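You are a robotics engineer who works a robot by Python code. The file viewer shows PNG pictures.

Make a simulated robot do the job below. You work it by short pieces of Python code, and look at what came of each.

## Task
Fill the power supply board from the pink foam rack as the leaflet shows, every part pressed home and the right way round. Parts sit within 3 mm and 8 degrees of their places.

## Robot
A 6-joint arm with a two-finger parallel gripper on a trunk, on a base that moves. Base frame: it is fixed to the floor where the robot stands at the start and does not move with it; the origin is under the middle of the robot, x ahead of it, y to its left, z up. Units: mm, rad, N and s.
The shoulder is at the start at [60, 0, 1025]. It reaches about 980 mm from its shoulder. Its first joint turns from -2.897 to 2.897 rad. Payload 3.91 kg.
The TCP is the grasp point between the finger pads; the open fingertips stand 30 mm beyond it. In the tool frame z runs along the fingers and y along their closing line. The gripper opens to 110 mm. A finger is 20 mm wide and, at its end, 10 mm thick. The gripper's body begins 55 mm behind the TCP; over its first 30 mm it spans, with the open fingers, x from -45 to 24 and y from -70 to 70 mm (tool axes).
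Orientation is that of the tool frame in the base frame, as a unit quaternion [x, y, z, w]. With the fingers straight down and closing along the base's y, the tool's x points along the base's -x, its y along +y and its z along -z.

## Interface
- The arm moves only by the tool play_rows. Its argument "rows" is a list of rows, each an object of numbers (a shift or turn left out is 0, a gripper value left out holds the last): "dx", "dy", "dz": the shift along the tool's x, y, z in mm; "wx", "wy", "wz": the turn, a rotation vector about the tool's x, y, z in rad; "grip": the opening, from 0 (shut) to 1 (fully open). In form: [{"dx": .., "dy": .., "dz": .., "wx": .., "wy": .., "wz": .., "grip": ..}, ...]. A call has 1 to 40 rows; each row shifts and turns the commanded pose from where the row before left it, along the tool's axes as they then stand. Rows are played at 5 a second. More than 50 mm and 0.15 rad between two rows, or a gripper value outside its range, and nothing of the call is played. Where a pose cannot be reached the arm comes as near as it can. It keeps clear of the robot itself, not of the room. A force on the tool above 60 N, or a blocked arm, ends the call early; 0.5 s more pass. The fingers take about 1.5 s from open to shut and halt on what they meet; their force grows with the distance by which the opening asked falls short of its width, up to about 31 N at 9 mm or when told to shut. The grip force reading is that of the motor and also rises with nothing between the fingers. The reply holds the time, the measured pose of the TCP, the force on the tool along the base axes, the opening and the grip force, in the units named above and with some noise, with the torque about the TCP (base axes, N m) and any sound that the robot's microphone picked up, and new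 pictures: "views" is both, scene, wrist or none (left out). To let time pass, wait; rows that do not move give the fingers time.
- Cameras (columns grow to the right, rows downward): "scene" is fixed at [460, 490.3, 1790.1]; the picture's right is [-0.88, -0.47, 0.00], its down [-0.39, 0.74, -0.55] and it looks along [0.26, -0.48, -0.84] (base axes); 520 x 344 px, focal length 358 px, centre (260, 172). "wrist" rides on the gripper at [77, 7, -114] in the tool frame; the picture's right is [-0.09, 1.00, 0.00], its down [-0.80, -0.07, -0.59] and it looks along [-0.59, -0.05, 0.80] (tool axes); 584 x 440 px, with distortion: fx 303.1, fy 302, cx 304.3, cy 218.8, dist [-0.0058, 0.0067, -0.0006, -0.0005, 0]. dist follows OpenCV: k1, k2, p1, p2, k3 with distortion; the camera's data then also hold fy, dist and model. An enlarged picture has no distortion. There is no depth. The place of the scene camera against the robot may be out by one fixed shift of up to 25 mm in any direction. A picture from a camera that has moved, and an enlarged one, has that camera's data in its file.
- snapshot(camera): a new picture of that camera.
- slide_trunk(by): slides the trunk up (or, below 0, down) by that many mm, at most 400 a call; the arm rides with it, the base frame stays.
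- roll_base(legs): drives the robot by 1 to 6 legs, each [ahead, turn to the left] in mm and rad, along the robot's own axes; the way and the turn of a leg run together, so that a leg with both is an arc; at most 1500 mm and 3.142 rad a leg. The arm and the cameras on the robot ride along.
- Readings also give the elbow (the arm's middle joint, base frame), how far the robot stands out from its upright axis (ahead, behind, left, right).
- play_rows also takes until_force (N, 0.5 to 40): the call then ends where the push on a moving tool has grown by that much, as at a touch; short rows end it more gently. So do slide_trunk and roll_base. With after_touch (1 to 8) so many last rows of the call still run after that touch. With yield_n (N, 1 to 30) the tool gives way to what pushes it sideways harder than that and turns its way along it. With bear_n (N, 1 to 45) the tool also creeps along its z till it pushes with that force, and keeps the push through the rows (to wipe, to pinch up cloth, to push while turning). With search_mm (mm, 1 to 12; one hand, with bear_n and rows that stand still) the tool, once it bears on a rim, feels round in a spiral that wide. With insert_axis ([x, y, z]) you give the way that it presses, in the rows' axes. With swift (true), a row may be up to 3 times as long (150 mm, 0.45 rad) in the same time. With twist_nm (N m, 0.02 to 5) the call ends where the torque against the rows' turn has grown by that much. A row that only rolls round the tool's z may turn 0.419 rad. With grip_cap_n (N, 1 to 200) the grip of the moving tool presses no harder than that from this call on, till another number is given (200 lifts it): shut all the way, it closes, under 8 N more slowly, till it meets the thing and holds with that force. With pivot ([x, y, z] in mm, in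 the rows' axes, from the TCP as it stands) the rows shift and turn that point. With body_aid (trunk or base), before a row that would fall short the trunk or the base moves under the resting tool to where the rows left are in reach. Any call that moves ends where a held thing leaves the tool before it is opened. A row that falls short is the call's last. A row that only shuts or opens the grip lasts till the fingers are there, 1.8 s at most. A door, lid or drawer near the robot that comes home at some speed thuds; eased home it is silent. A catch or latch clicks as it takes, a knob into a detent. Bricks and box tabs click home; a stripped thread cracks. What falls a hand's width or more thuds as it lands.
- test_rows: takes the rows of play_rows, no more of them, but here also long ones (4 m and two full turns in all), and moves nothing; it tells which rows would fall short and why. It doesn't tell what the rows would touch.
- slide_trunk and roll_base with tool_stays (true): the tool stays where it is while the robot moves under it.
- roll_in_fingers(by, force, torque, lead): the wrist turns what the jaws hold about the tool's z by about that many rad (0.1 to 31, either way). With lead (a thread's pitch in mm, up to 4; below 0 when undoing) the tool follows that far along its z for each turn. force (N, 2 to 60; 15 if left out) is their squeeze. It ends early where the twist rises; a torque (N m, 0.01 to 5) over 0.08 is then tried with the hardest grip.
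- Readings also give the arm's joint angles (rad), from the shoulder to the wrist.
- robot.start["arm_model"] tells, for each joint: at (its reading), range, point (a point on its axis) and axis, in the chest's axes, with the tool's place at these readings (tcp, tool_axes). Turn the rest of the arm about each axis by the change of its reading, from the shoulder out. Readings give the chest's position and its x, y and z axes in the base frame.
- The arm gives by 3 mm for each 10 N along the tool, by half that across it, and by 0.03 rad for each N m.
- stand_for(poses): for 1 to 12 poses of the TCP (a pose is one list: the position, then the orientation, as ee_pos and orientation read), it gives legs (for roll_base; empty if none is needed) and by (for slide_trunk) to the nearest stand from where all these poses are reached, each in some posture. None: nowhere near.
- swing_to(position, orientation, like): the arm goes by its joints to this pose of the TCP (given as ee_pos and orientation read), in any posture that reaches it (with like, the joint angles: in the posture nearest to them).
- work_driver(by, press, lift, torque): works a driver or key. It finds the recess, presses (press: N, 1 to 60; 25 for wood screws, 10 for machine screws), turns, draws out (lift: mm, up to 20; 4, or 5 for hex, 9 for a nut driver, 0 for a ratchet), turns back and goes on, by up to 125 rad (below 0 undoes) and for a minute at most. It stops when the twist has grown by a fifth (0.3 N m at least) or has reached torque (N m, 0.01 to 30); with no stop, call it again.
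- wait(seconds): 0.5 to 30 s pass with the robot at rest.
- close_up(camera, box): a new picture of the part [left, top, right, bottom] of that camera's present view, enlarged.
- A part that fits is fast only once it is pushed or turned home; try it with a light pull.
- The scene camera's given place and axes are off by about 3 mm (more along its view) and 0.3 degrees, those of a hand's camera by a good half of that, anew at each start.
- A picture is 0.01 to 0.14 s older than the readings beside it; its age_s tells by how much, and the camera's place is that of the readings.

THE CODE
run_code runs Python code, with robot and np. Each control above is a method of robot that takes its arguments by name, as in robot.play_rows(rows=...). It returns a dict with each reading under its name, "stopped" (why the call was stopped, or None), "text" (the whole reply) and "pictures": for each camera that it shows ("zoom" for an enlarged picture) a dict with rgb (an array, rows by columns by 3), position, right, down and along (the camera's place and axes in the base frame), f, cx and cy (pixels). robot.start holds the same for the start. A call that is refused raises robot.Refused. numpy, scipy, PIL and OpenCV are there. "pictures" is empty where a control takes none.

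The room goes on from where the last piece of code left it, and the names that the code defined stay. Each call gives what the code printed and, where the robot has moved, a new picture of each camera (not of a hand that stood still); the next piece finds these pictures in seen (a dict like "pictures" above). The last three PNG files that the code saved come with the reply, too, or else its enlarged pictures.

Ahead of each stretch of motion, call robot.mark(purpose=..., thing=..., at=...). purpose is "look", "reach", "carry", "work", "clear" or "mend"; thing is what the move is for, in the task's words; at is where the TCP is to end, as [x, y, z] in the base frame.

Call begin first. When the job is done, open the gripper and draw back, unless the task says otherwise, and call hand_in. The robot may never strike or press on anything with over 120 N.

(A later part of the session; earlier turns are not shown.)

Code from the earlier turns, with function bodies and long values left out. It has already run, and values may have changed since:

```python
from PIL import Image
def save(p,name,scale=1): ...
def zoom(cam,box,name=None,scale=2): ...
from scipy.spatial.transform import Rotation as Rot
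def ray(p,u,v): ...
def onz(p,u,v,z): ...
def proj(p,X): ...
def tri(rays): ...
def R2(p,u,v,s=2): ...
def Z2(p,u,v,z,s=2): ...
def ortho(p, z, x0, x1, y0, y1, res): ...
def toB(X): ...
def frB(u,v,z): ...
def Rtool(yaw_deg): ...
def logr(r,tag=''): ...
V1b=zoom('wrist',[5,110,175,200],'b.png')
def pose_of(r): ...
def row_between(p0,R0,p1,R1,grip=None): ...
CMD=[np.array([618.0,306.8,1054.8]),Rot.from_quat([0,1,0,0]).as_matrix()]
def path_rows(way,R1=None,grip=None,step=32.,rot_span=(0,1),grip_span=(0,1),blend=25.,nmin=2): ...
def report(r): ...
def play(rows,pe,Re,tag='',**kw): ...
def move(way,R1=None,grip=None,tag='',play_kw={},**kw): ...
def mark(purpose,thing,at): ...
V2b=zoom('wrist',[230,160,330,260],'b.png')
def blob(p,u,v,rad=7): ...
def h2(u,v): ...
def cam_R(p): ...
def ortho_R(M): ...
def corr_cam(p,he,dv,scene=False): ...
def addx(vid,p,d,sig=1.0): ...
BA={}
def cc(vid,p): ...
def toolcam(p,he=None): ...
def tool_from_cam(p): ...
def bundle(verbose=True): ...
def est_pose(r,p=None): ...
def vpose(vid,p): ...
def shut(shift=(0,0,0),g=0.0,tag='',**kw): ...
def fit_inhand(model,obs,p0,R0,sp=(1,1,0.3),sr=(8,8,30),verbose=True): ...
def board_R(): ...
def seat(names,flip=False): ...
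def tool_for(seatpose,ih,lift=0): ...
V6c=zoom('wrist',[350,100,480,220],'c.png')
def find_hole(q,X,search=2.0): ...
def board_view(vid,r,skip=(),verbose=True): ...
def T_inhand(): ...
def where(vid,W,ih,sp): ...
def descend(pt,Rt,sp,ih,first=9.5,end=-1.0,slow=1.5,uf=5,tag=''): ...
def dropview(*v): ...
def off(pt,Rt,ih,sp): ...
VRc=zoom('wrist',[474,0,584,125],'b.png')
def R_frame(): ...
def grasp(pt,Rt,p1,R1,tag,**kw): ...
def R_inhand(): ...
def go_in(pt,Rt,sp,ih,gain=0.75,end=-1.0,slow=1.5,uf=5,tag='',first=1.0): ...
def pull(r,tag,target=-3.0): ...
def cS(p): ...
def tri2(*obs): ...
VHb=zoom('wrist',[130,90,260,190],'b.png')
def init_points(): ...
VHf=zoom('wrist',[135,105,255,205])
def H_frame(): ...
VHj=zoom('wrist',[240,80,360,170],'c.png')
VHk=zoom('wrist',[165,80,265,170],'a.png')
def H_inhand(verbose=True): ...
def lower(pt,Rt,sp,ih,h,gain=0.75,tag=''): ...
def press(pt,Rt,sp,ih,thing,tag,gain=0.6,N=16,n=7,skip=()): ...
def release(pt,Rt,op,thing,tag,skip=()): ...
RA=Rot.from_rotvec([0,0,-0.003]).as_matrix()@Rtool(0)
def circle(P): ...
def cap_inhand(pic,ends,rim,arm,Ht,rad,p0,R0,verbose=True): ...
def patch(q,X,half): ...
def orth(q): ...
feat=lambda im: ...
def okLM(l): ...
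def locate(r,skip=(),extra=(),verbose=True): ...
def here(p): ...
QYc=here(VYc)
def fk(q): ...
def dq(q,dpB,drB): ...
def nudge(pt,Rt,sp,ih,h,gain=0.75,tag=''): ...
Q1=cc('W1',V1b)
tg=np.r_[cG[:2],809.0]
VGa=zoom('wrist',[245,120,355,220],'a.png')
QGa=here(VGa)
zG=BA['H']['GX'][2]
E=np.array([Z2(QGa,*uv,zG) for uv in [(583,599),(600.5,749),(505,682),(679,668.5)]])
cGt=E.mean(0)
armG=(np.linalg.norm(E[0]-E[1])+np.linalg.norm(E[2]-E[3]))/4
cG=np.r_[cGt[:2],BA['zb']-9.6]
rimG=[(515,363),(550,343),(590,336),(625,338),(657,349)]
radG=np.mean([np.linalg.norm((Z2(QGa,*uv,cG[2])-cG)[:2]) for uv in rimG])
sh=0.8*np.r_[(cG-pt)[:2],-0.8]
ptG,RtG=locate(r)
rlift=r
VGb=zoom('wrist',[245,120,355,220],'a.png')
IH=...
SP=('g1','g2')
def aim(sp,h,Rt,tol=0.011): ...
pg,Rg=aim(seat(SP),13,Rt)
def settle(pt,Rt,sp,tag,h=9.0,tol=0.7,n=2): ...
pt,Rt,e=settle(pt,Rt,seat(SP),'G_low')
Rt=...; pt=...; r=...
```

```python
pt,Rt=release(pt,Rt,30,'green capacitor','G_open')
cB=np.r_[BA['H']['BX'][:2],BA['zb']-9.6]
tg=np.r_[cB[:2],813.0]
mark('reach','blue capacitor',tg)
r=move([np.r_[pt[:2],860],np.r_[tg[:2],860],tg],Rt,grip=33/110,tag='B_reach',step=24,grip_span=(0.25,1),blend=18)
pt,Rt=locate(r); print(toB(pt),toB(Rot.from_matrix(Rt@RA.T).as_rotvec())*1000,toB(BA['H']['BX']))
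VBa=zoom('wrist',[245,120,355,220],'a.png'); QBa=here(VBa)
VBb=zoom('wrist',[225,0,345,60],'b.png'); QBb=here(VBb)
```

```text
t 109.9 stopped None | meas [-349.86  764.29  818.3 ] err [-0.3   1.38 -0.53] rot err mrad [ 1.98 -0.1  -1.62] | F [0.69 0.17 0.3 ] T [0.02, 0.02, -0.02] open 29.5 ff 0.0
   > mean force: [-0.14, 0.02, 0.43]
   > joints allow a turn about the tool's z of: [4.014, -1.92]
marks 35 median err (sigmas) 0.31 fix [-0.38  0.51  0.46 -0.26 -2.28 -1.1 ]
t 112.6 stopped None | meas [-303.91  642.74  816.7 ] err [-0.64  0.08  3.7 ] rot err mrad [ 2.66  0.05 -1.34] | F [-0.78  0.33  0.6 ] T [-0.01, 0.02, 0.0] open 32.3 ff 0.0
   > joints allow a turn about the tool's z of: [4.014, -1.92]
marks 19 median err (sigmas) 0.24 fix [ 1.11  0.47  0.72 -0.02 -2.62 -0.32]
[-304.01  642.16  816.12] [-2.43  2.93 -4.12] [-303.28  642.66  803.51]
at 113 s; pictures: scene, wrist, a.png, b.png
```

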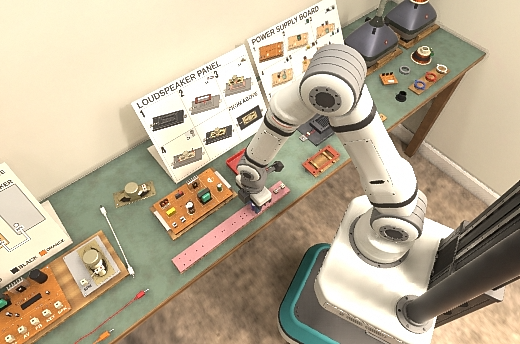

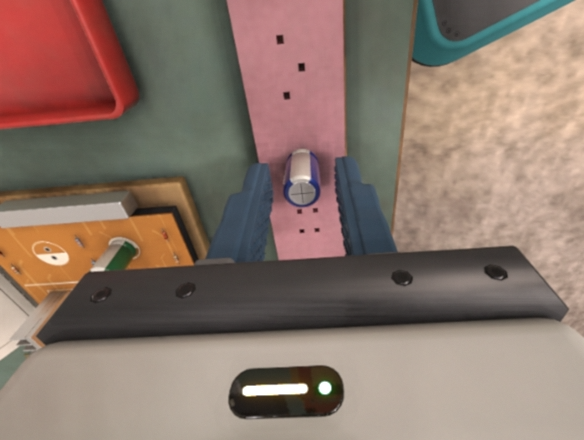

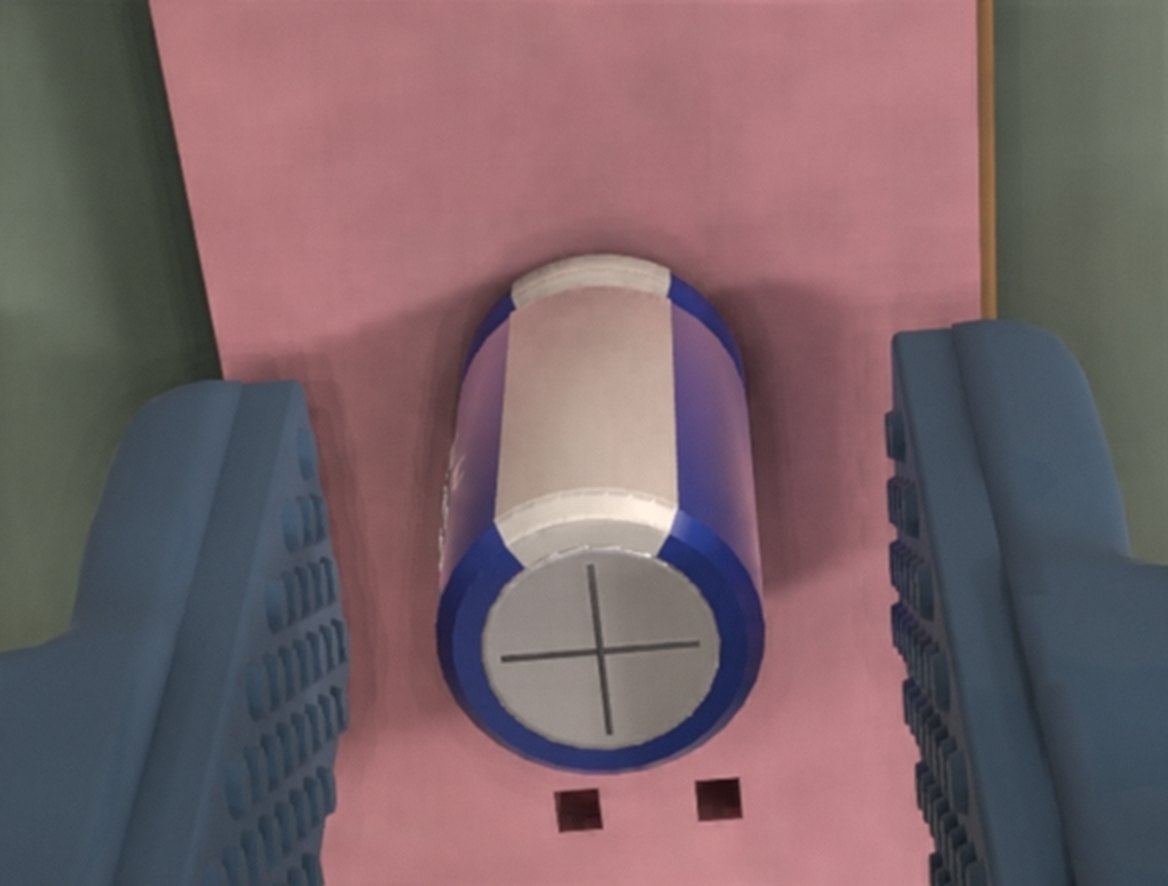

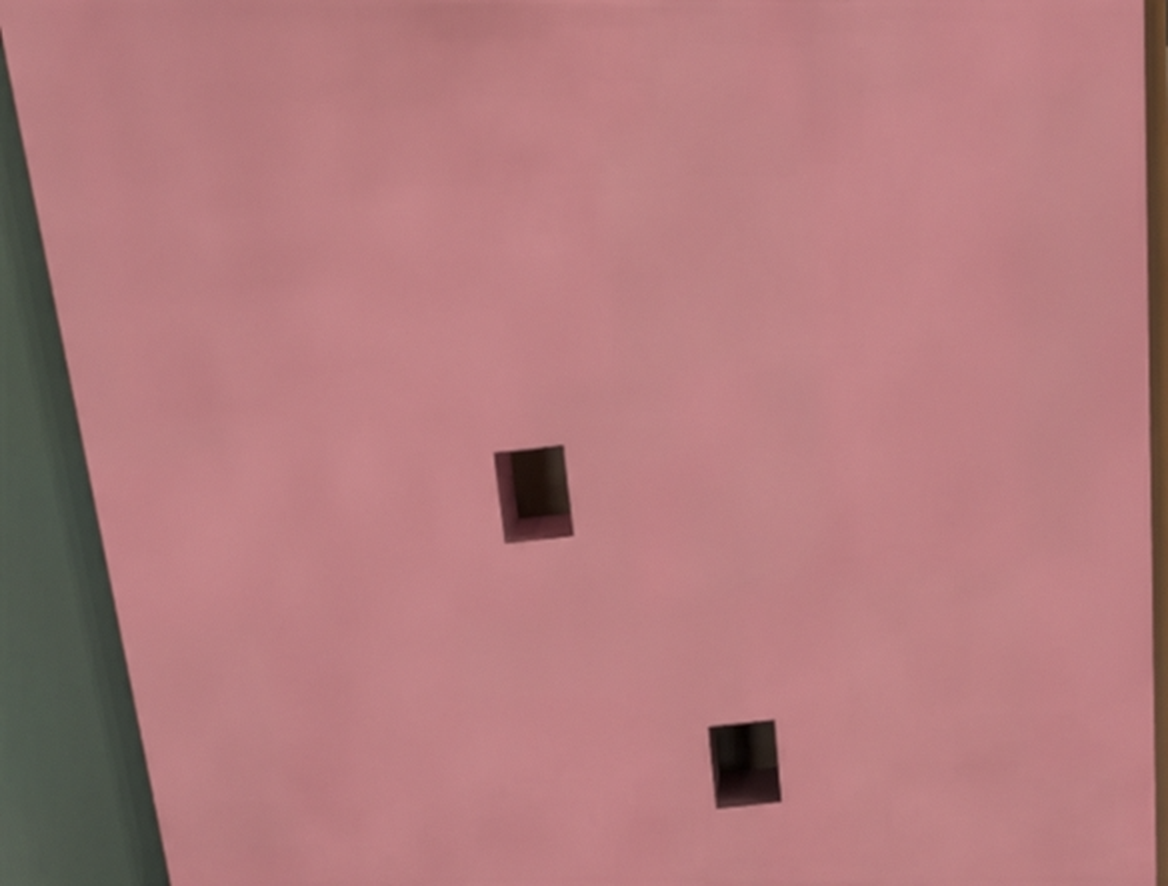

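```python
zB=BA['H']['BX'][2]
E=np.array([Z2(QBa,*uv,zB) for uv in [(590,564),(609.5,735),(501,660),(699,644)]]); cBt=E.mean(0); armB=(np.linalg.norm(E[0]-E[1])+np.linalg.norm(E[2]-E[3]))/4
print(toB(E),toB(cBt),armB)
cB=np.r_[cBt[:2],BA['zb']-9.3]
rimB=[(512,285),(550,263),(597,253),(635,257),(670,268)]
rs=[np.linalg.norm((Z2(QBa,*uv,cB[2])-cB)[:2]) for uv in rimB]; radB=np.mean(rs); print(rs)
CMD[0],CMD[1]=pt,Rt
r=shut(tag='B_shut')
ptB,RtB=locate(r); print(toB(ptB))
mark('carry','blue capacitor',seat(('b1','b2'))[0]+[0,0,45])
CMD[0],CMD[1]=ptB,RtB
r=move([CMD[0]+[0,0,32]],tag='B_lift',step=14); rlift=r
VBc=zoom('wrist',[245,120,355,220],'a.png')
```

```text
[[-297.96  642.48  803.51]
 [-308.88  642.5   803.51]
 [-303.46  647.9   803.51]
 [-303.46  637.11  803.51]] [-303.44  642.5   803.51] 5.427387491694239
[np.float64(8.982572999443436), np.float64(9.055400259456476), np.float64(9.116793272025571), np.float64(9.073921756658958), np.float64(9.136978868054971)]
t 113.4 stopped None | meas [-303.71  643.04  816.4 ] err [0.3  0.87 0.28] rot err mrad [ 1.89 -0.16 -0.31] | F [ 0.35  0.47 -0.2 ] T [0.01, 0.0, 0.0] open 16.4 ff 31.5
   > mean force: [0.28, -0.06, 0.0]
   > joints allow a turn about the tool's z of: [4.014, -1.92]
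marks 19 median err (sigmas) 0.22 fix [ 1.16  0.33  0.66 -0.05 -2.56 -0.04]
[-303.7   642.54  815.77]
t 114.4 stopped None | meas [-302.57  644.48  848.  ] err [1.13 1.93 0.23] rot err mrad [ 1.89 -0.16 -0.51] | F [0.3  0.34 0.1 ] T [-0.03, -0.01, 0.02] open 16.4 ff 31.0
   > joints allow a turn about the tool's z of: [4.014, -1.92]
at 114 s; pictures: scene, wrist, a.png
```

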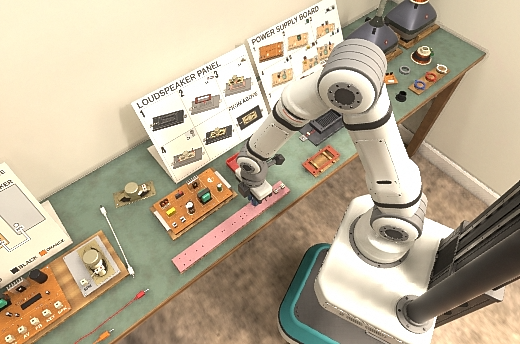

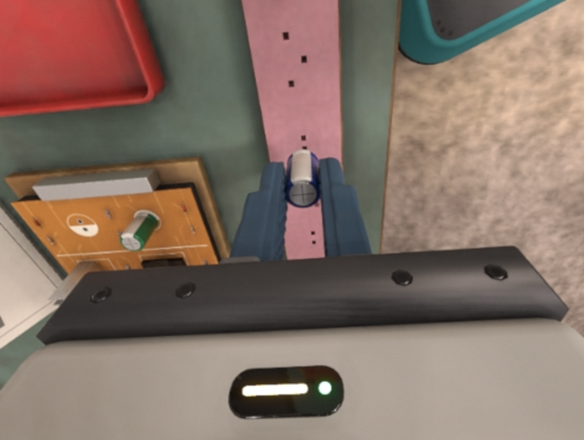

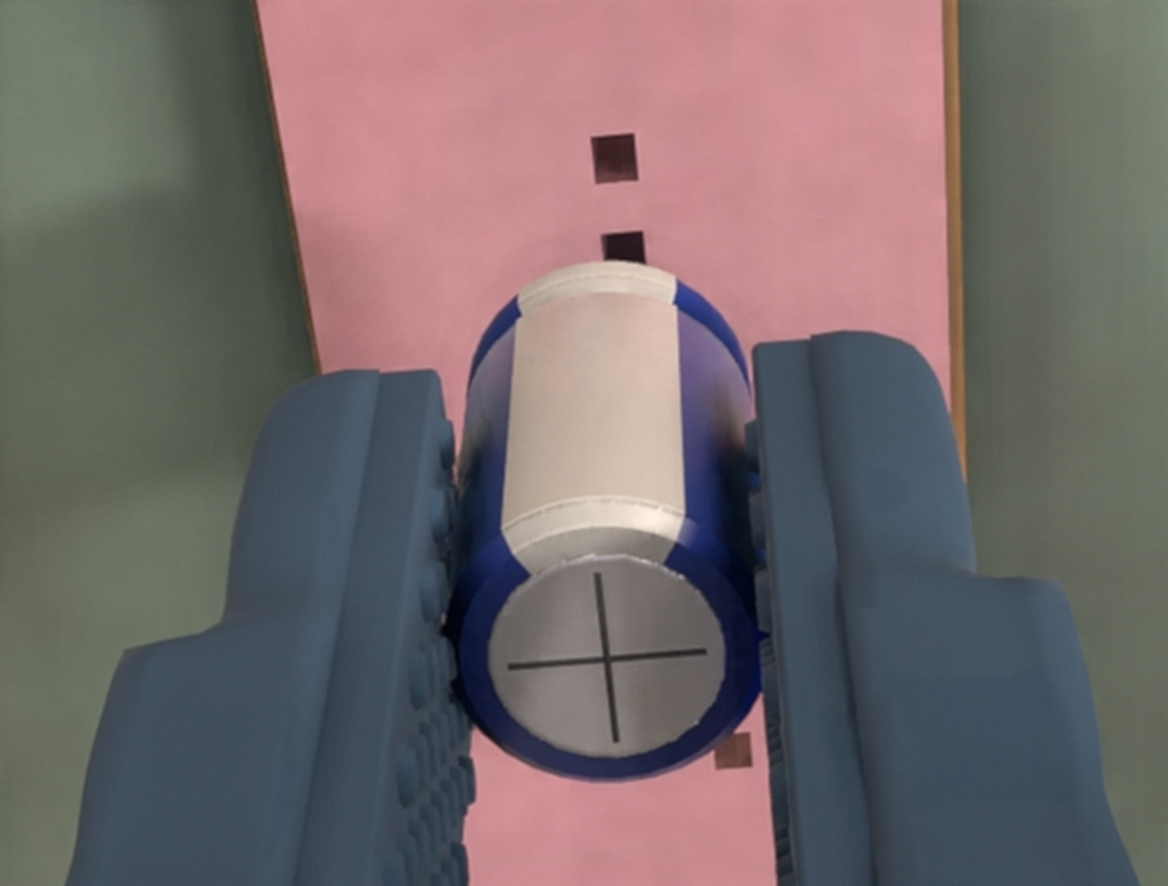

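```python
IH=cap_inhand(VBc,[(597,572),(616.5,743),(508,667.5),(706,651.5)],[(518,293),(556,270),(603,260),(641,264),(676,276)],armB,zB-cB[2],radB,RtB.T@(cB-ptB),RtB.T@board_R()); print(IH[0])
pt,Rt=locate(rlift); CMD[0],CMD[1]=pt,Rt
SP=('b1','b2'); sp=seat(SP,True)
pg,Rg=tool_for(sp,IH,13); print(toB(pg),toB(Rot.from_matrix(Rg@Rtool(180).T).as_rotvec())*1000)
mark('carry','blue capacitor',pg-[0,0,13])
a1=pt*0.85+pg*0.15; a1[2]=874
r=move([a1,np.r_[pg[:2],874],pg],(Rg,-np.pi),tag='B_hover',rot_span=(0,0.86),blend=18)
pt,Rt=locate(r); off(pt,Rt,IH,sp)
VBd=zoom('wrist',[245,100,355,210],'a.png')
```

```text
in-hand change [-0.07  0.06  0.05 -2.88 -1.59 -2.15] res [-0.1  0.7  0.  -0.5 -0.5 -0.1  0.8  0.  -0.9  0.3  0.7 -0.1 -0.4]
[ 0.31 -0.01 44.13]
marks 46 median err (sigmas) 0.17 fix [ 0.12  1.04  0.42  0.87 -1.78 -0.5 ]
[-347.8   812.89  838.11] [-0.44 -1.33 -9.07]
t 119.7 stopped None | meas [-348.36  811.76  838.4 ] err [-0.56 -1.13  0.29] rot err mrad [-1.8  -1.98 -1.13] | F [ 1.07  0.55 -0.8 ] T [-0.03, 0.01, -0.04] open 16.4 ff 30.7
   > joints allow a turn about the tool's z of: [0.873, -4.887]
marks 27 median err (sigmas) 0.38 fix [-0.09  0.66  0.36 -0.42  1.24  0.46]
part vs seat [-0.33 -0.51 13.57] rot mrad [-0.18 -0.17 -1.99] | tool [-348.13  812.39  838.68] vs cmd [-0.33 -0.51  0.57] [-0.18 -0.17 -1.99]
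at 120 s; pictures: scene, wrist, a.png
```

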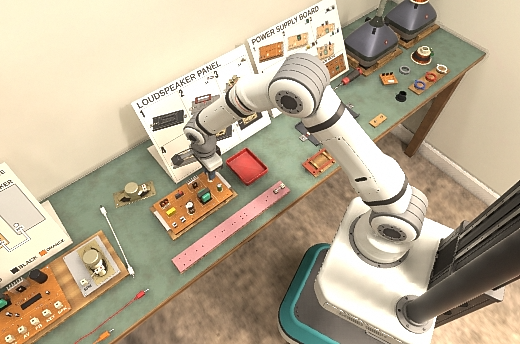

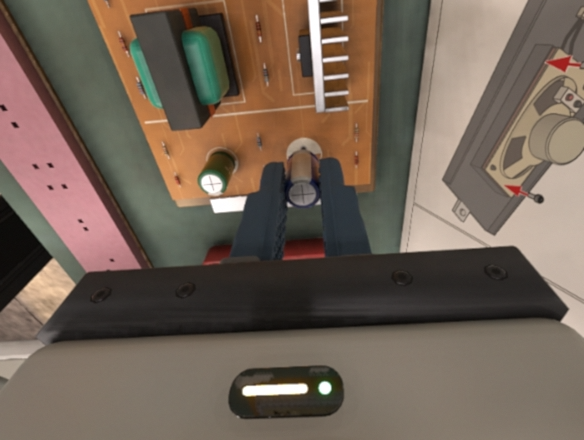

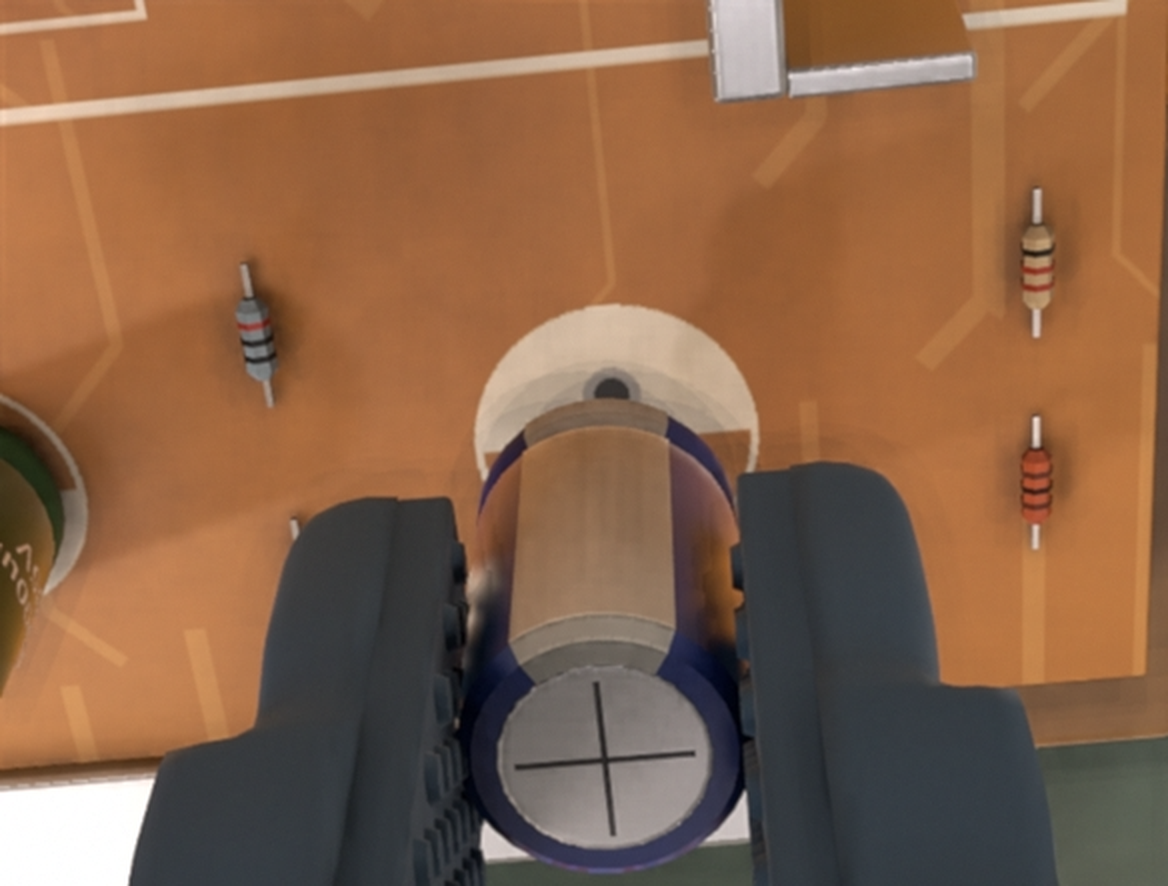

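```python
pt,Rt,e=settle(pt,Rt,sp,'B_low')
if e<0.75:
    r,pt,Rt,h=press(pt,Rt,sp,IH,'blue capacitor','B_press',n=7,gain=0.5)
    if 'snap' in r['text'] and h<1.3:
        r=pull(r,'B_pull',target=-4.5); pt,Rt=locate(r); off(pt,Rt,IH,sp)
VBe=zoom('wrist',[245,110,355,210],'a.png')
```

```text
t 120.3 stopped None | meas [-347.88  812.17  834.1 ] err [ 0.03 -0.57 -0.01] rot err mrad [-1.63 -1.81  0.85] | F [-0.46 -0.19 -0.9 ] T [0.0, -0.01, 0.0] open 16.4 ff 31.4
   > joints allow a turn about the tool's z of: [0.873, -4.887]
marks 25 median err (sigmas) 0.43 fix [-0.49 -0.98 -0.38  0.84  1.67 -0.88]
part vs seat [-0.5  -0.31  8.57] rot mrad [ 0.84 -0.79 -1.31] | tool [-348.33  812.55  833.68] vs cmd [-0.43 -0.2  -0.43] [ 1.02 -0.62  0.67]
t 122.1 stopped None | meas [-348.87  813.82  825.7 ] err [-0.79  1.12 -7.98] rot err mrad [ 1.79 -1.78  0.19] | F [ 1.33 -2.48 17.  ] T [-0.03, 0.11, 0.0] open 16.4 ff 30.8
   > mean force: [-1.83, -0.51, 11.74]
   > joints allow a turn about the tool's z of: [0.873, -4.887]
   > heard: snap
marks 22 median err (sigmas) 0.45 fix [-0.64  0.21  0.06  0.43  1.74 -0.1 ]
part vs seat [0.   0.07 0.18] rot mrad [ 2.79 -0.61 -1.2 ] | tool [-347.82  812.84  825.3 ] vs cmd [ 0.26  0.13 -8.39] [1.95 0.18 0.11]
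t 123.4 stopped None | meas [-349.19  813.8   826.  ] err [-1.37  0.96  0.7 ] rot err mrad [-2.41 -5.27 -1.6 ] | F [ 3.26  1.   -5.6 ] T [-0.2, 0.05, 0.02] open 16.4 ff 31.0
   > mean force: [-0.74, -3.64, -6.36]
   > joints allow a turn about the tool's z of: [0.873, -4.887]
marks 22 median err (sigmas) 0.44 fix [ 0.26 -0.11  0.56 -0.1   1.14  0.29]
part vs seat [-0.07  0.02  0.39] rot mrad [ 2.58 -4.61 -3.37] | tool [-348.07  812.8   825.5 ] vs cmd [-0.25 -0.04  0.21] [-0.21 -4.   -2.17]
at 123 s; pictures: scene, wrist, a.png
```

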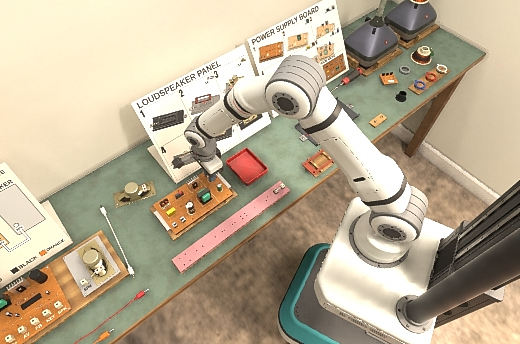

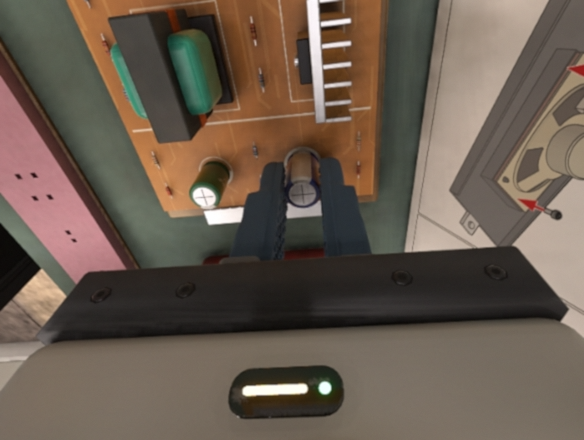

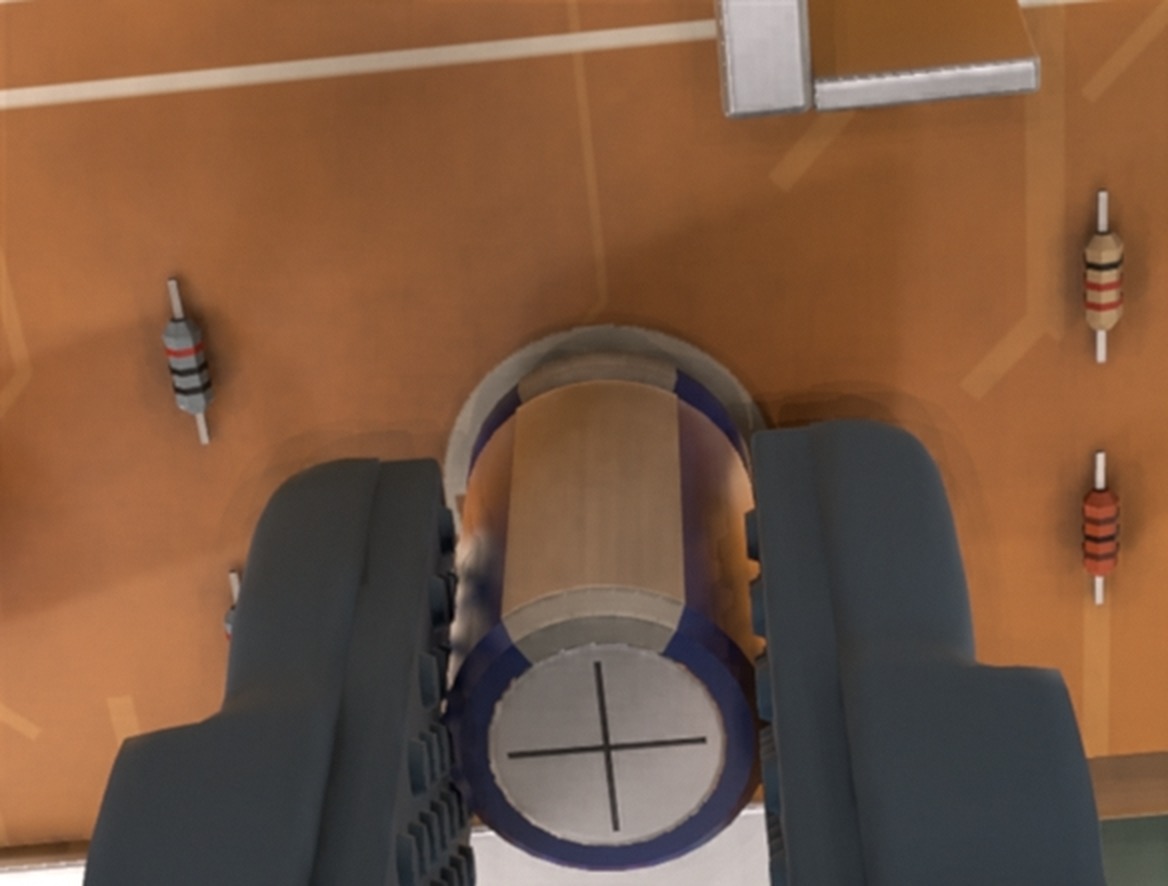

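```python
save(VHf,'a.png',2)
Image.fromarray(np.asarray(V1b['rgb'])[135:225,20:180]).resize((1280,720),Image.LANCZOS).save('b.png')
SF=zoom('scene',[268,178,296,197]); save(SF,'c.png',2)
```

```text
at 123 s; pictures: a.png, b.png, c.png
```

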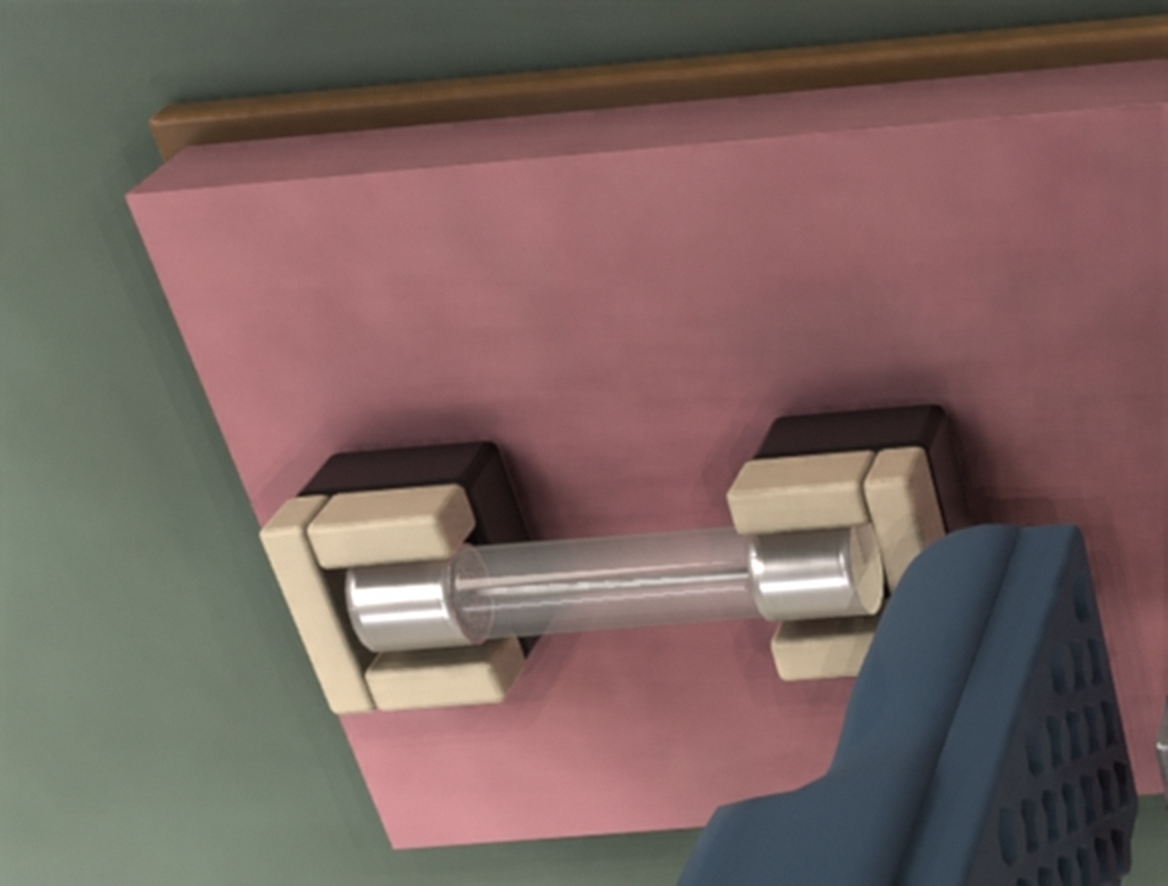

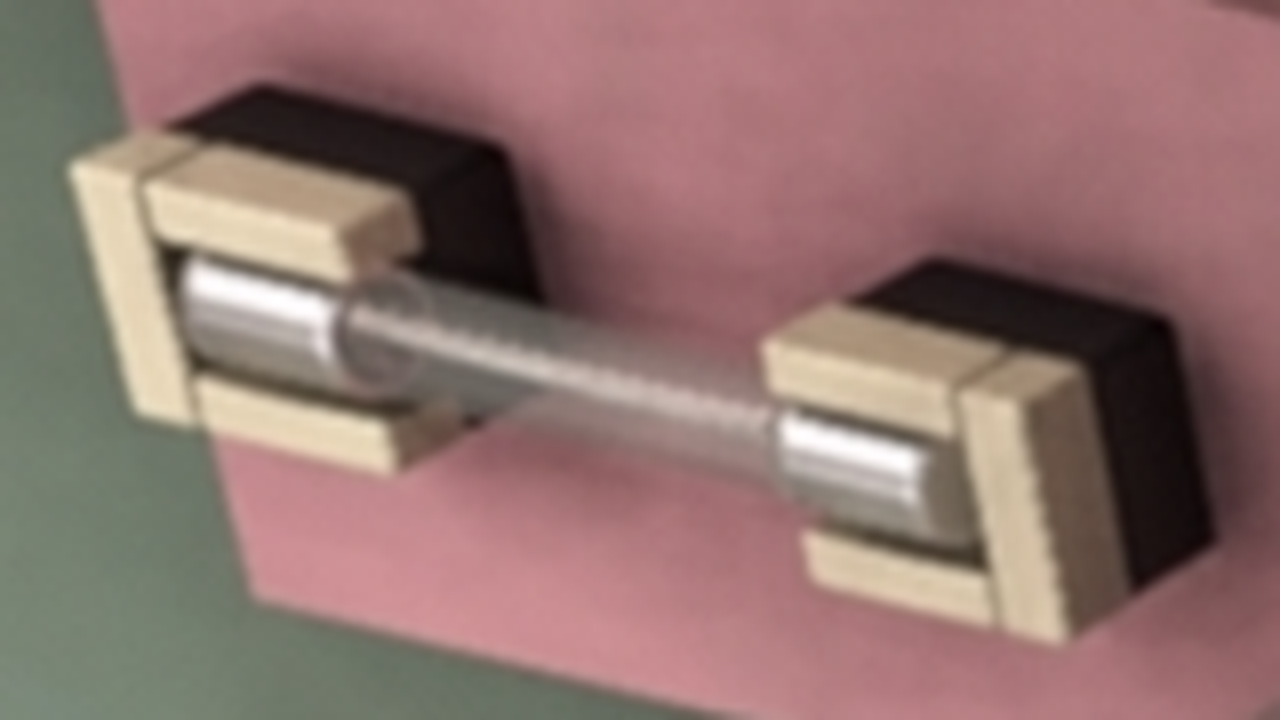

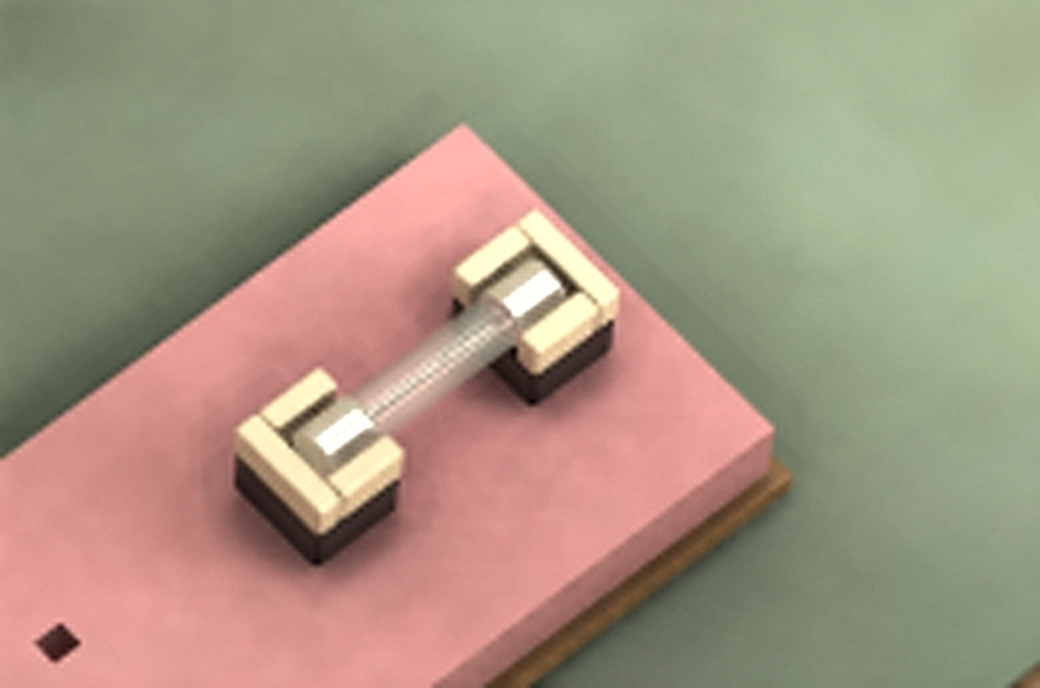

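```python
Q14=cc('W14',VHb);Q15=cc('W15',VHf);Q17=cc('W17',VHk);QS=cS(SF)
c8=lambda u,v:((u/8+20)*2,(v/8+135)*2)
def T(n,*obs):
    X,e=tri([R2(q,*uv) for q,uv in obs]); print(n,toB(X),np.round(e,2)); return X
print('rack')
T('R outer near top',(Q14,(443,468)),(Q15,(260,536)),(Q17,(302,494)),(Q1,c8(68,166)),(QS,(621,292)))
T('R outer far top',(Q14,(497,630)),(Q15,(333,714)),(Q17,(358,668)),(Q1,c8(137,416)),(QS,(534,208)))
T('R inner far top',(Q14,(646,620)),(Q15,(501,703)),(Q17,(512,657)),(Q1,c8(394,476)),(QS,(454,268)))
T('R inner near top',(Q14,(596,456)),(Q15,(434,520)),(Q17,(460,486)),(Q1,c8(336,228)))
T('R near wall inner top',(Q14,(605,489)),(Q15,(448,558)),(Q17,(468,518)),(Q1,c8(346,284)))
T('L inner near top',(Q14,(848,432)),(Q15,(725,495)),(Q17,(723,458)),(Q1,c8(757,344)),(QS,(404,447)))
T('L inner far top',(Q14,(890,600)),(Q15,(780,681)),(Q17,(765,635)),(Q1,c8(810,582)),(QS,(322,367)))
T('L outer far top',(Q14,(1040,590)),(Q17,(921,625)),(Q1,c8(1066,648)),(QS,(236,429)))
T('R base inner near bottom',(Q14,(637,395)),(Q15,(495,441)),(Q17,(503,422)),(Q1,c8(505,146)),(QS,(533,405)))
T('R block inner near top',(Q14,(617,427)),(Q15,(466,486)),(Q17,(482,453)),(Q1,c8(410,190)))
T('fuse glass end R centre',(Q14,(619,523)),(Q15,(474,593)),(Q17,(486,553)),(Q1,c8(388,328)))
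print('board')
Qr=cc('W11',VRc);Q2=cc('W2',V2b);Q6=cc('W6',V6c)
T('R outer near top',(QYc,(499,214)),(Qr,(598,797)),(Q2,(331,230)))
T('R outer far top',(QYc,(270,236)),(Qr,(824,777)),(Q2,(349,321)))
T('R inner near top',(QYc,(597,395)),(Qr,(664,594)),(Q2,(424,224)))
T('R inner far top',(QYc,(376,410)),(Qr,(901,571)),(Q2,(438,314)))
T('R near wall inner top',(QYc,(551,398)),(Qr,(713,590)),(Q2,(426,244)))
T('R far wall inner top',(QYc,(420,407)),(Qr,(850,577)),(Q2,(436,295)))
T('L inner near top',(QYc,(742,650)),(Qr,(795,213)),(Q2,(571,213)))
T('L inner far top',(QYc,(537,665)),(Qr,(1050,188)),(Q2,(585,302)))
T('L outer far top',(QYc,(621,808)),(Q2,(674,297)))
T('L block top inner near',(QYc,(779,604)),(Qr,(731,203)),(Q2,(575,192)))
T('L block bottom inner near',(QYc,(829,544)),(Qr,(660,194)),(Q2,(579,168)))
```

```text
rack
R outer near top [-175.59  636.27  782.57] [0.2  0.36 0.21 0.26 0.52]
R outer far top [-175.73  648.98  782.87] [0.1  0.22 0.06 0.05 0.17]
R inner far top [-186.84  649.06  782.78] [0.14 0.22 0.18 0.23 0.29]
R inner near top [-186.22  636.91  781.45] [0.12 0.13 0.31 0.48]
R near wall inner top [-186.58  639.1   782.31] [0.02 0.21 0.11 0.22]
L inner near top [-205.24  636.15  783.08] [0.05 0.19 0.25 0.15 0.29]
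L inner far top [-205.36  648.78  783.31] [0.16 0.21 0.21 0.16 0.39]
L outer far top [-216.4   649.16  782.78] [0.17 0.27 0.1  0.37]
R base inner near bottom [-186.78  636.16  771.44] [0.08 0.33 0.11 0.12 0.37]
R block inner near top [-187.03  636.23  777.73] [0.06 0.35 0.08 0.47]
fuse glass end R centre [-186.09  642.63  779.92] [0.18 0.35 0.04 0.26]
board
R outer near top [-493.91  739.61  792.66] [0.07 0.2  0.17]
R outer far top [-493.9   752.33  793.03] [0.15 0.11 0.04]
R inner near top [-505.29  739.67  792.68] [0.03 0.22 0.24]
R inner far top [-505.09  752.49  792.76] [0.01 0.03 0.02]
R near wall inner top [-505.19  742.33  792.78] [0.03 0.14 0.14]
R far wall inner top [-505.14  749.82  792.72] [0.11 0.12 0.15]
L inner near top [-523.49  739.79  792.59] [0.08 0.15 0.1 ]
L inner far top [-523.44  752.47  792.63] [0.01 0.12 0.12]
L outer far top [-534.69  752.58  792.85] [0.01 0.01]
L block top inner near [-523.62  739.73  787.7 ] [0.07 0.11 0.16]
L block bottom inner near [-523.66  739.8   781.31] [0.14 0.2  0.12]
at 123 s; pictures: none, as the robot has not moved
```

```python
TH=np.radians(30)
Rb=board_R(); ub,vb=Rb[:,0],Rb[:,1]; Zv=np.array([0,0,1.])
xF=-np.cos(TH)*ub+np.sin(TH)*Zv; zF=-np.sin(TH)*ub-np.cos(TH)*Zv; RF=np.c_[xF,np.cross(zF,xF),zF]
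CORNER=np.array([-10,0,30.])
cF=frB(-196.05,642.65,780.85); sF=frB(-514.33,746.1,790.75)
gF=cF+3.9*ub+[0,0,776.6-cF[2]]-RF@CORNER
print(toB(gF))
p0,R0=pt,Rt
chain=[(p0+[0,0,50],R0),(gF+[0,0,50],RF),(gF,RF),(gF+[0,0,70],RF),(gF+sF-cF+[0,0,70],RF),(gF+sF-cF,RF),(gF+sF-cF+[0,0,120],RF)]
rows=[]
for p1,R1 in chain: rows.append(row_between(p0,R0,p1,R1)); p0,R0=p1,R1
print(robot.test_rows(rows=rows)['text'])
```

```text
[-185.81  642.63  807.58]
every row is in reach
at 123 s; pictures: scene, wrist
```

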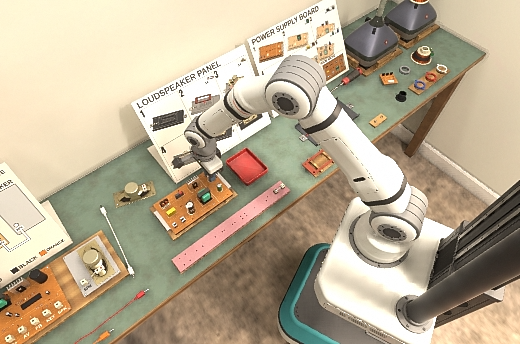

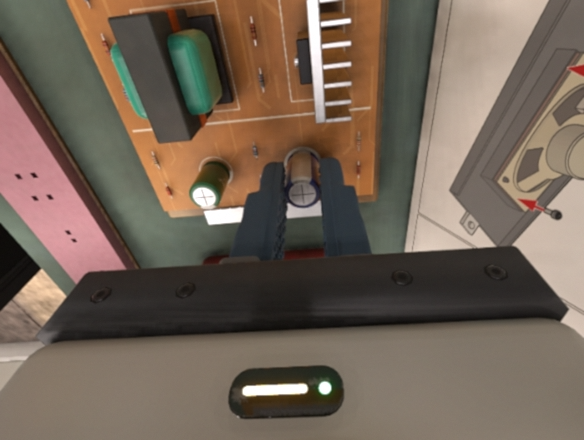

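```python
pt,Rt=release(pt,Rt,30,'blue capacitor','B_open')
mark('reach','fuse',gF)
r=move([np.r_[pt[:2],872],gF+[0,0,52],gF+[0,0,1.5]],RF,grip=24/110,tag='F_reach',step=25,rot_span=(0.25,0.8),grip_span=(0.3,1),blend=22)
VFa=zoom('wrist',[250,125,350,205],'a.png')
VFb=zoom('wrist',[215,40,385,260],'b.png')
```

```text
t 124.8 stopped None | meas [-349.26  813.98  825.7 ] err [-1.19  1.19  0.2 ] rot err mrad [-1.68 -4.05  0.57] | F [ 0.13 -0.59 -0.3 ] T [-0.01, 0.01, 0.0] open 29.2 ff 0.1
   > mean force: [-0.21, 0.01, 0.18]
   > joints allow a turn about the tool's z of: [0.873, -4.887]
marks 17 median err (sigmas) 0.38 fix [ 0.22  0.05  0.61 -0.89  1.11  0.62]
t 128.5 stopped None | meas [-185.91  643.84  810.9 ] err [-0.1   1.2   1.82] rot err mrad [ 5.85  5.62 -3.68] | F [-0.37  0.39  0.1 ] T [0.0, -0.01, 0.01] open 23.5 ff 0.0
   > joints allow a turn about the tool's z of: [2.618, -3.316]
at 129 s; pictures: scene, wrist, a.png, b.png
```

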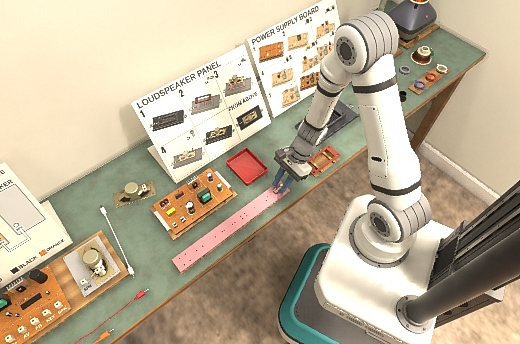

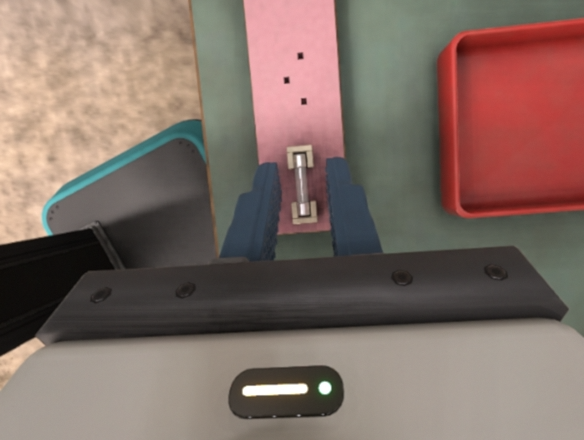

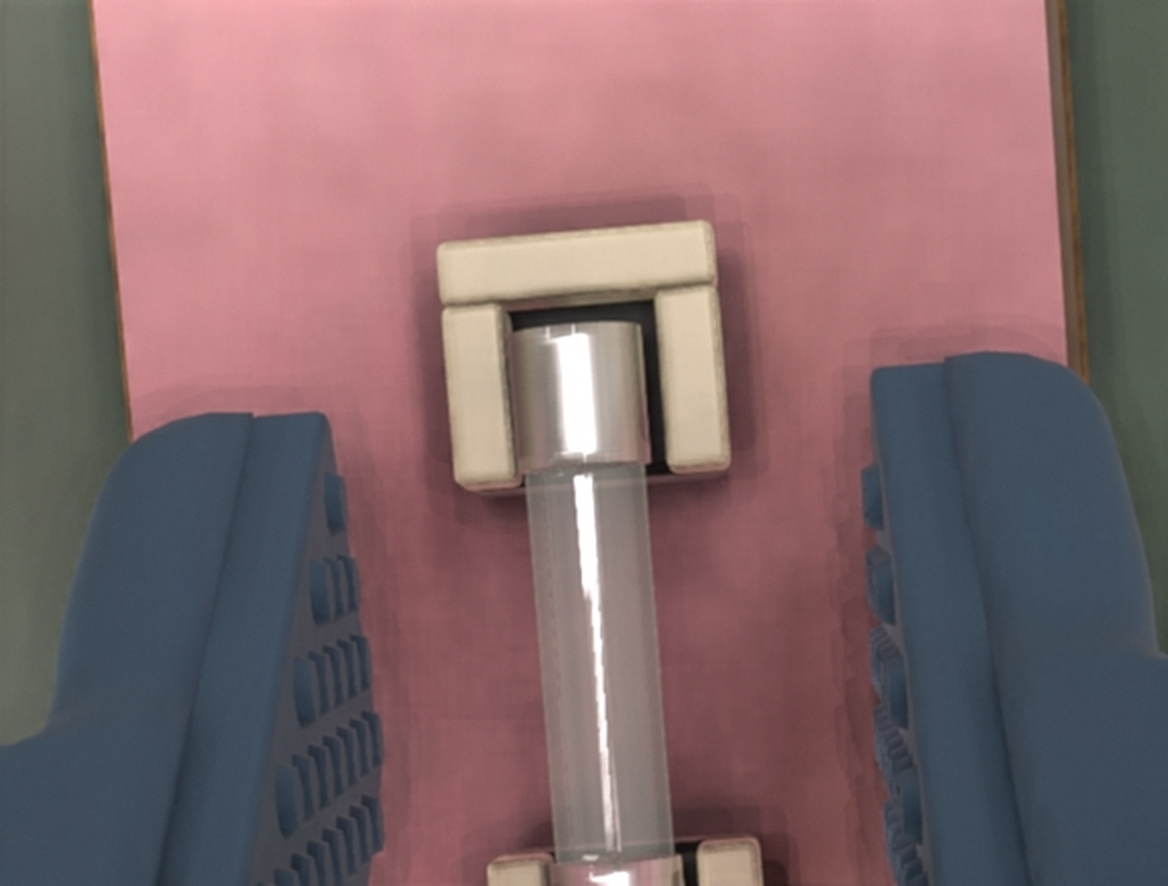

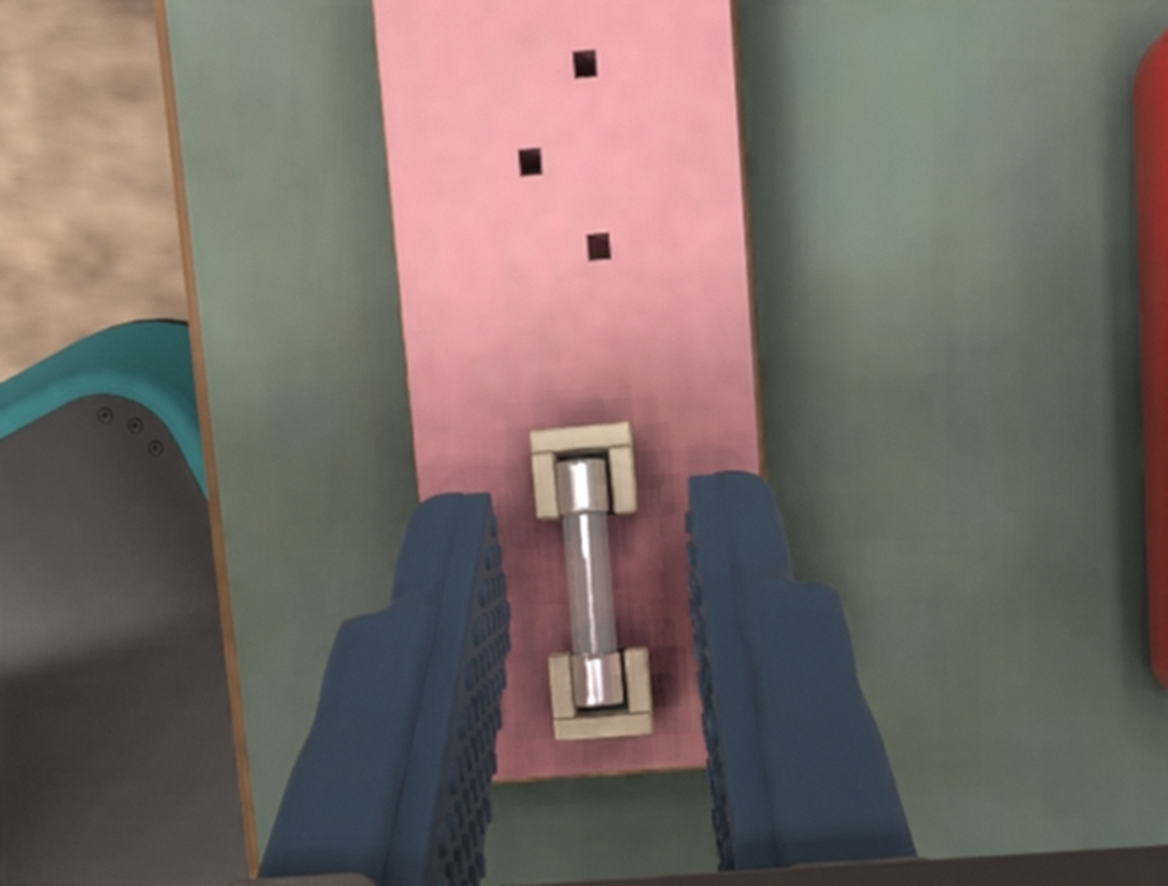

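```python
q=cc('W17',VHj); fh=[Z2(q,*uv,771.3) for uv in [(785.5,468.5),(457.5,496.5),(610,365)]]
zw=782.8
def exF(pa,da,pb,db):
    Wp=dict(LON=(-216.4,636.2),LOF=(-216.4,649.1),LIN=(-205.3,636.2),LIF=(-205.3,649.05),RIN=(-186.8,636.2),RIF=(-186.8,649.05),RON=(-175.65,636.25),ROF=(-175.7,649.0))
    out=[]
    for p,d in((pa,da),(pb,db)):
        for k,uv in d.items(): out.append((p,fh[int(k[1])] if k[0]=='f' else frB(*Wp[k],zw),np.array(h2(*uv)),0.6 if k[0]=='f' else 1.2))
    return out
ex=exF(VFa,dict(LON=(437,244),LOF=(713,219),LIN=(456,487),LIF=(732,471),RIN=(487,858),RIF=(759,837)),VFb,dict(RON=(555,740),ROF=(653,733),f0=(584.5,63.5),f1=(598.5,246.5),f2=(530,161.5)))
pt,Rt=locate(r,extra=ex); print(toB(pt),toB(Rot.from_matrix(Rt@RF.T).as_rotvec())*1000)
def wedge(pt,Rt,c,zw):
    K=pt+Rt@CORNER; d=zw-K[2]
    Lp=K+Rt[:,0]*d/Rt[2,0]; Rp=K-Rt[:,2]*d/(-Rt[2,2])
    print('corner',toB(K-c),'z',round(K[2],2),'depth',round(d,2),'clear left',round(toB(Lp-c)[0]+9.2,2),'right',round(9.2-toB(Rp-c)[0],2))
wedge(pt,Rt,cF,zw)
QFa=here(VFa);QFb=here(VFb)
print('fuse',[toB(Z2(QFa,*uv,780.85)) for uv in [(511,331),(641,321),(521,474),(651,464),(552,865),(680,855)]],[toB(Z2(QFb,*uv,780.85)) for uv in [(576,707),(623,704)]])
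```

```text
marks 11 median err (sigmas) 1.01 fix [-0.77 -1.29 -0.31 -0.41  1.55 -0.61]
[-184.86  643.2   810.56] [ 6.55  5.32 -3.14]
corner [ 4.69  0.78 -1.24] z 779.61 depth 3.19 clear left 8.44 right 2.65
fuse [array([-212.3 ,  639.16,  780.85]), array([-212.25,  645.48,  780.85]), array([-205.44,  639.08,  780.85]), array([-205.4 ,  645.43,  780.85]), array([-186.35,  639.02,  780.85]), array([-186.35,  645.35,  780.85])] [array([-179.5 ,  638.94,  780.85]), array([-179.42,  645.36,  780.85])]
at 129 s; pictures: none, as the robot has not moved
```

```python
for p,X,u,s in ex: print(np.round(proj(here(p),X)[0]-u,1),end=' ')
print()
CMD[0],CMD[1]=pt,Rt
r=move([pt+frB(-0.6,-0.6,-3.0)],tag='F_low',step=3)
VFc=zoom('wrist',[245,130,365,235],'a.png')
VFd=zoom('wrist',[215,40,385,260],'b.png')
```

```text
[1.1 0.6] [-2.3  1.5] [ 1.4 -3.7] [-3.5 -6.8] [2.  2.3] [-2.4  2.5] [ 1.3 -0.9] [-0.6 -1.1] [0.2 0.2] [ 0.  -0.4] [-0. -0.] 
t 129.3 stopped None | meas [-183.9  642.6  807.3] err [ 1.56  0.01 -0.26] rot err mrad [-1.77 -1.3  -0.26] | F [ 0.3 -0.2  0.2] T [-0.04, 0.02, -0.02] open 23.5 ff 0.1
   > joints allow a turn about the tool's z of: [2.618, -3.142]
at 129 s; pictures: scene, wrist, a.png, b.png
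```

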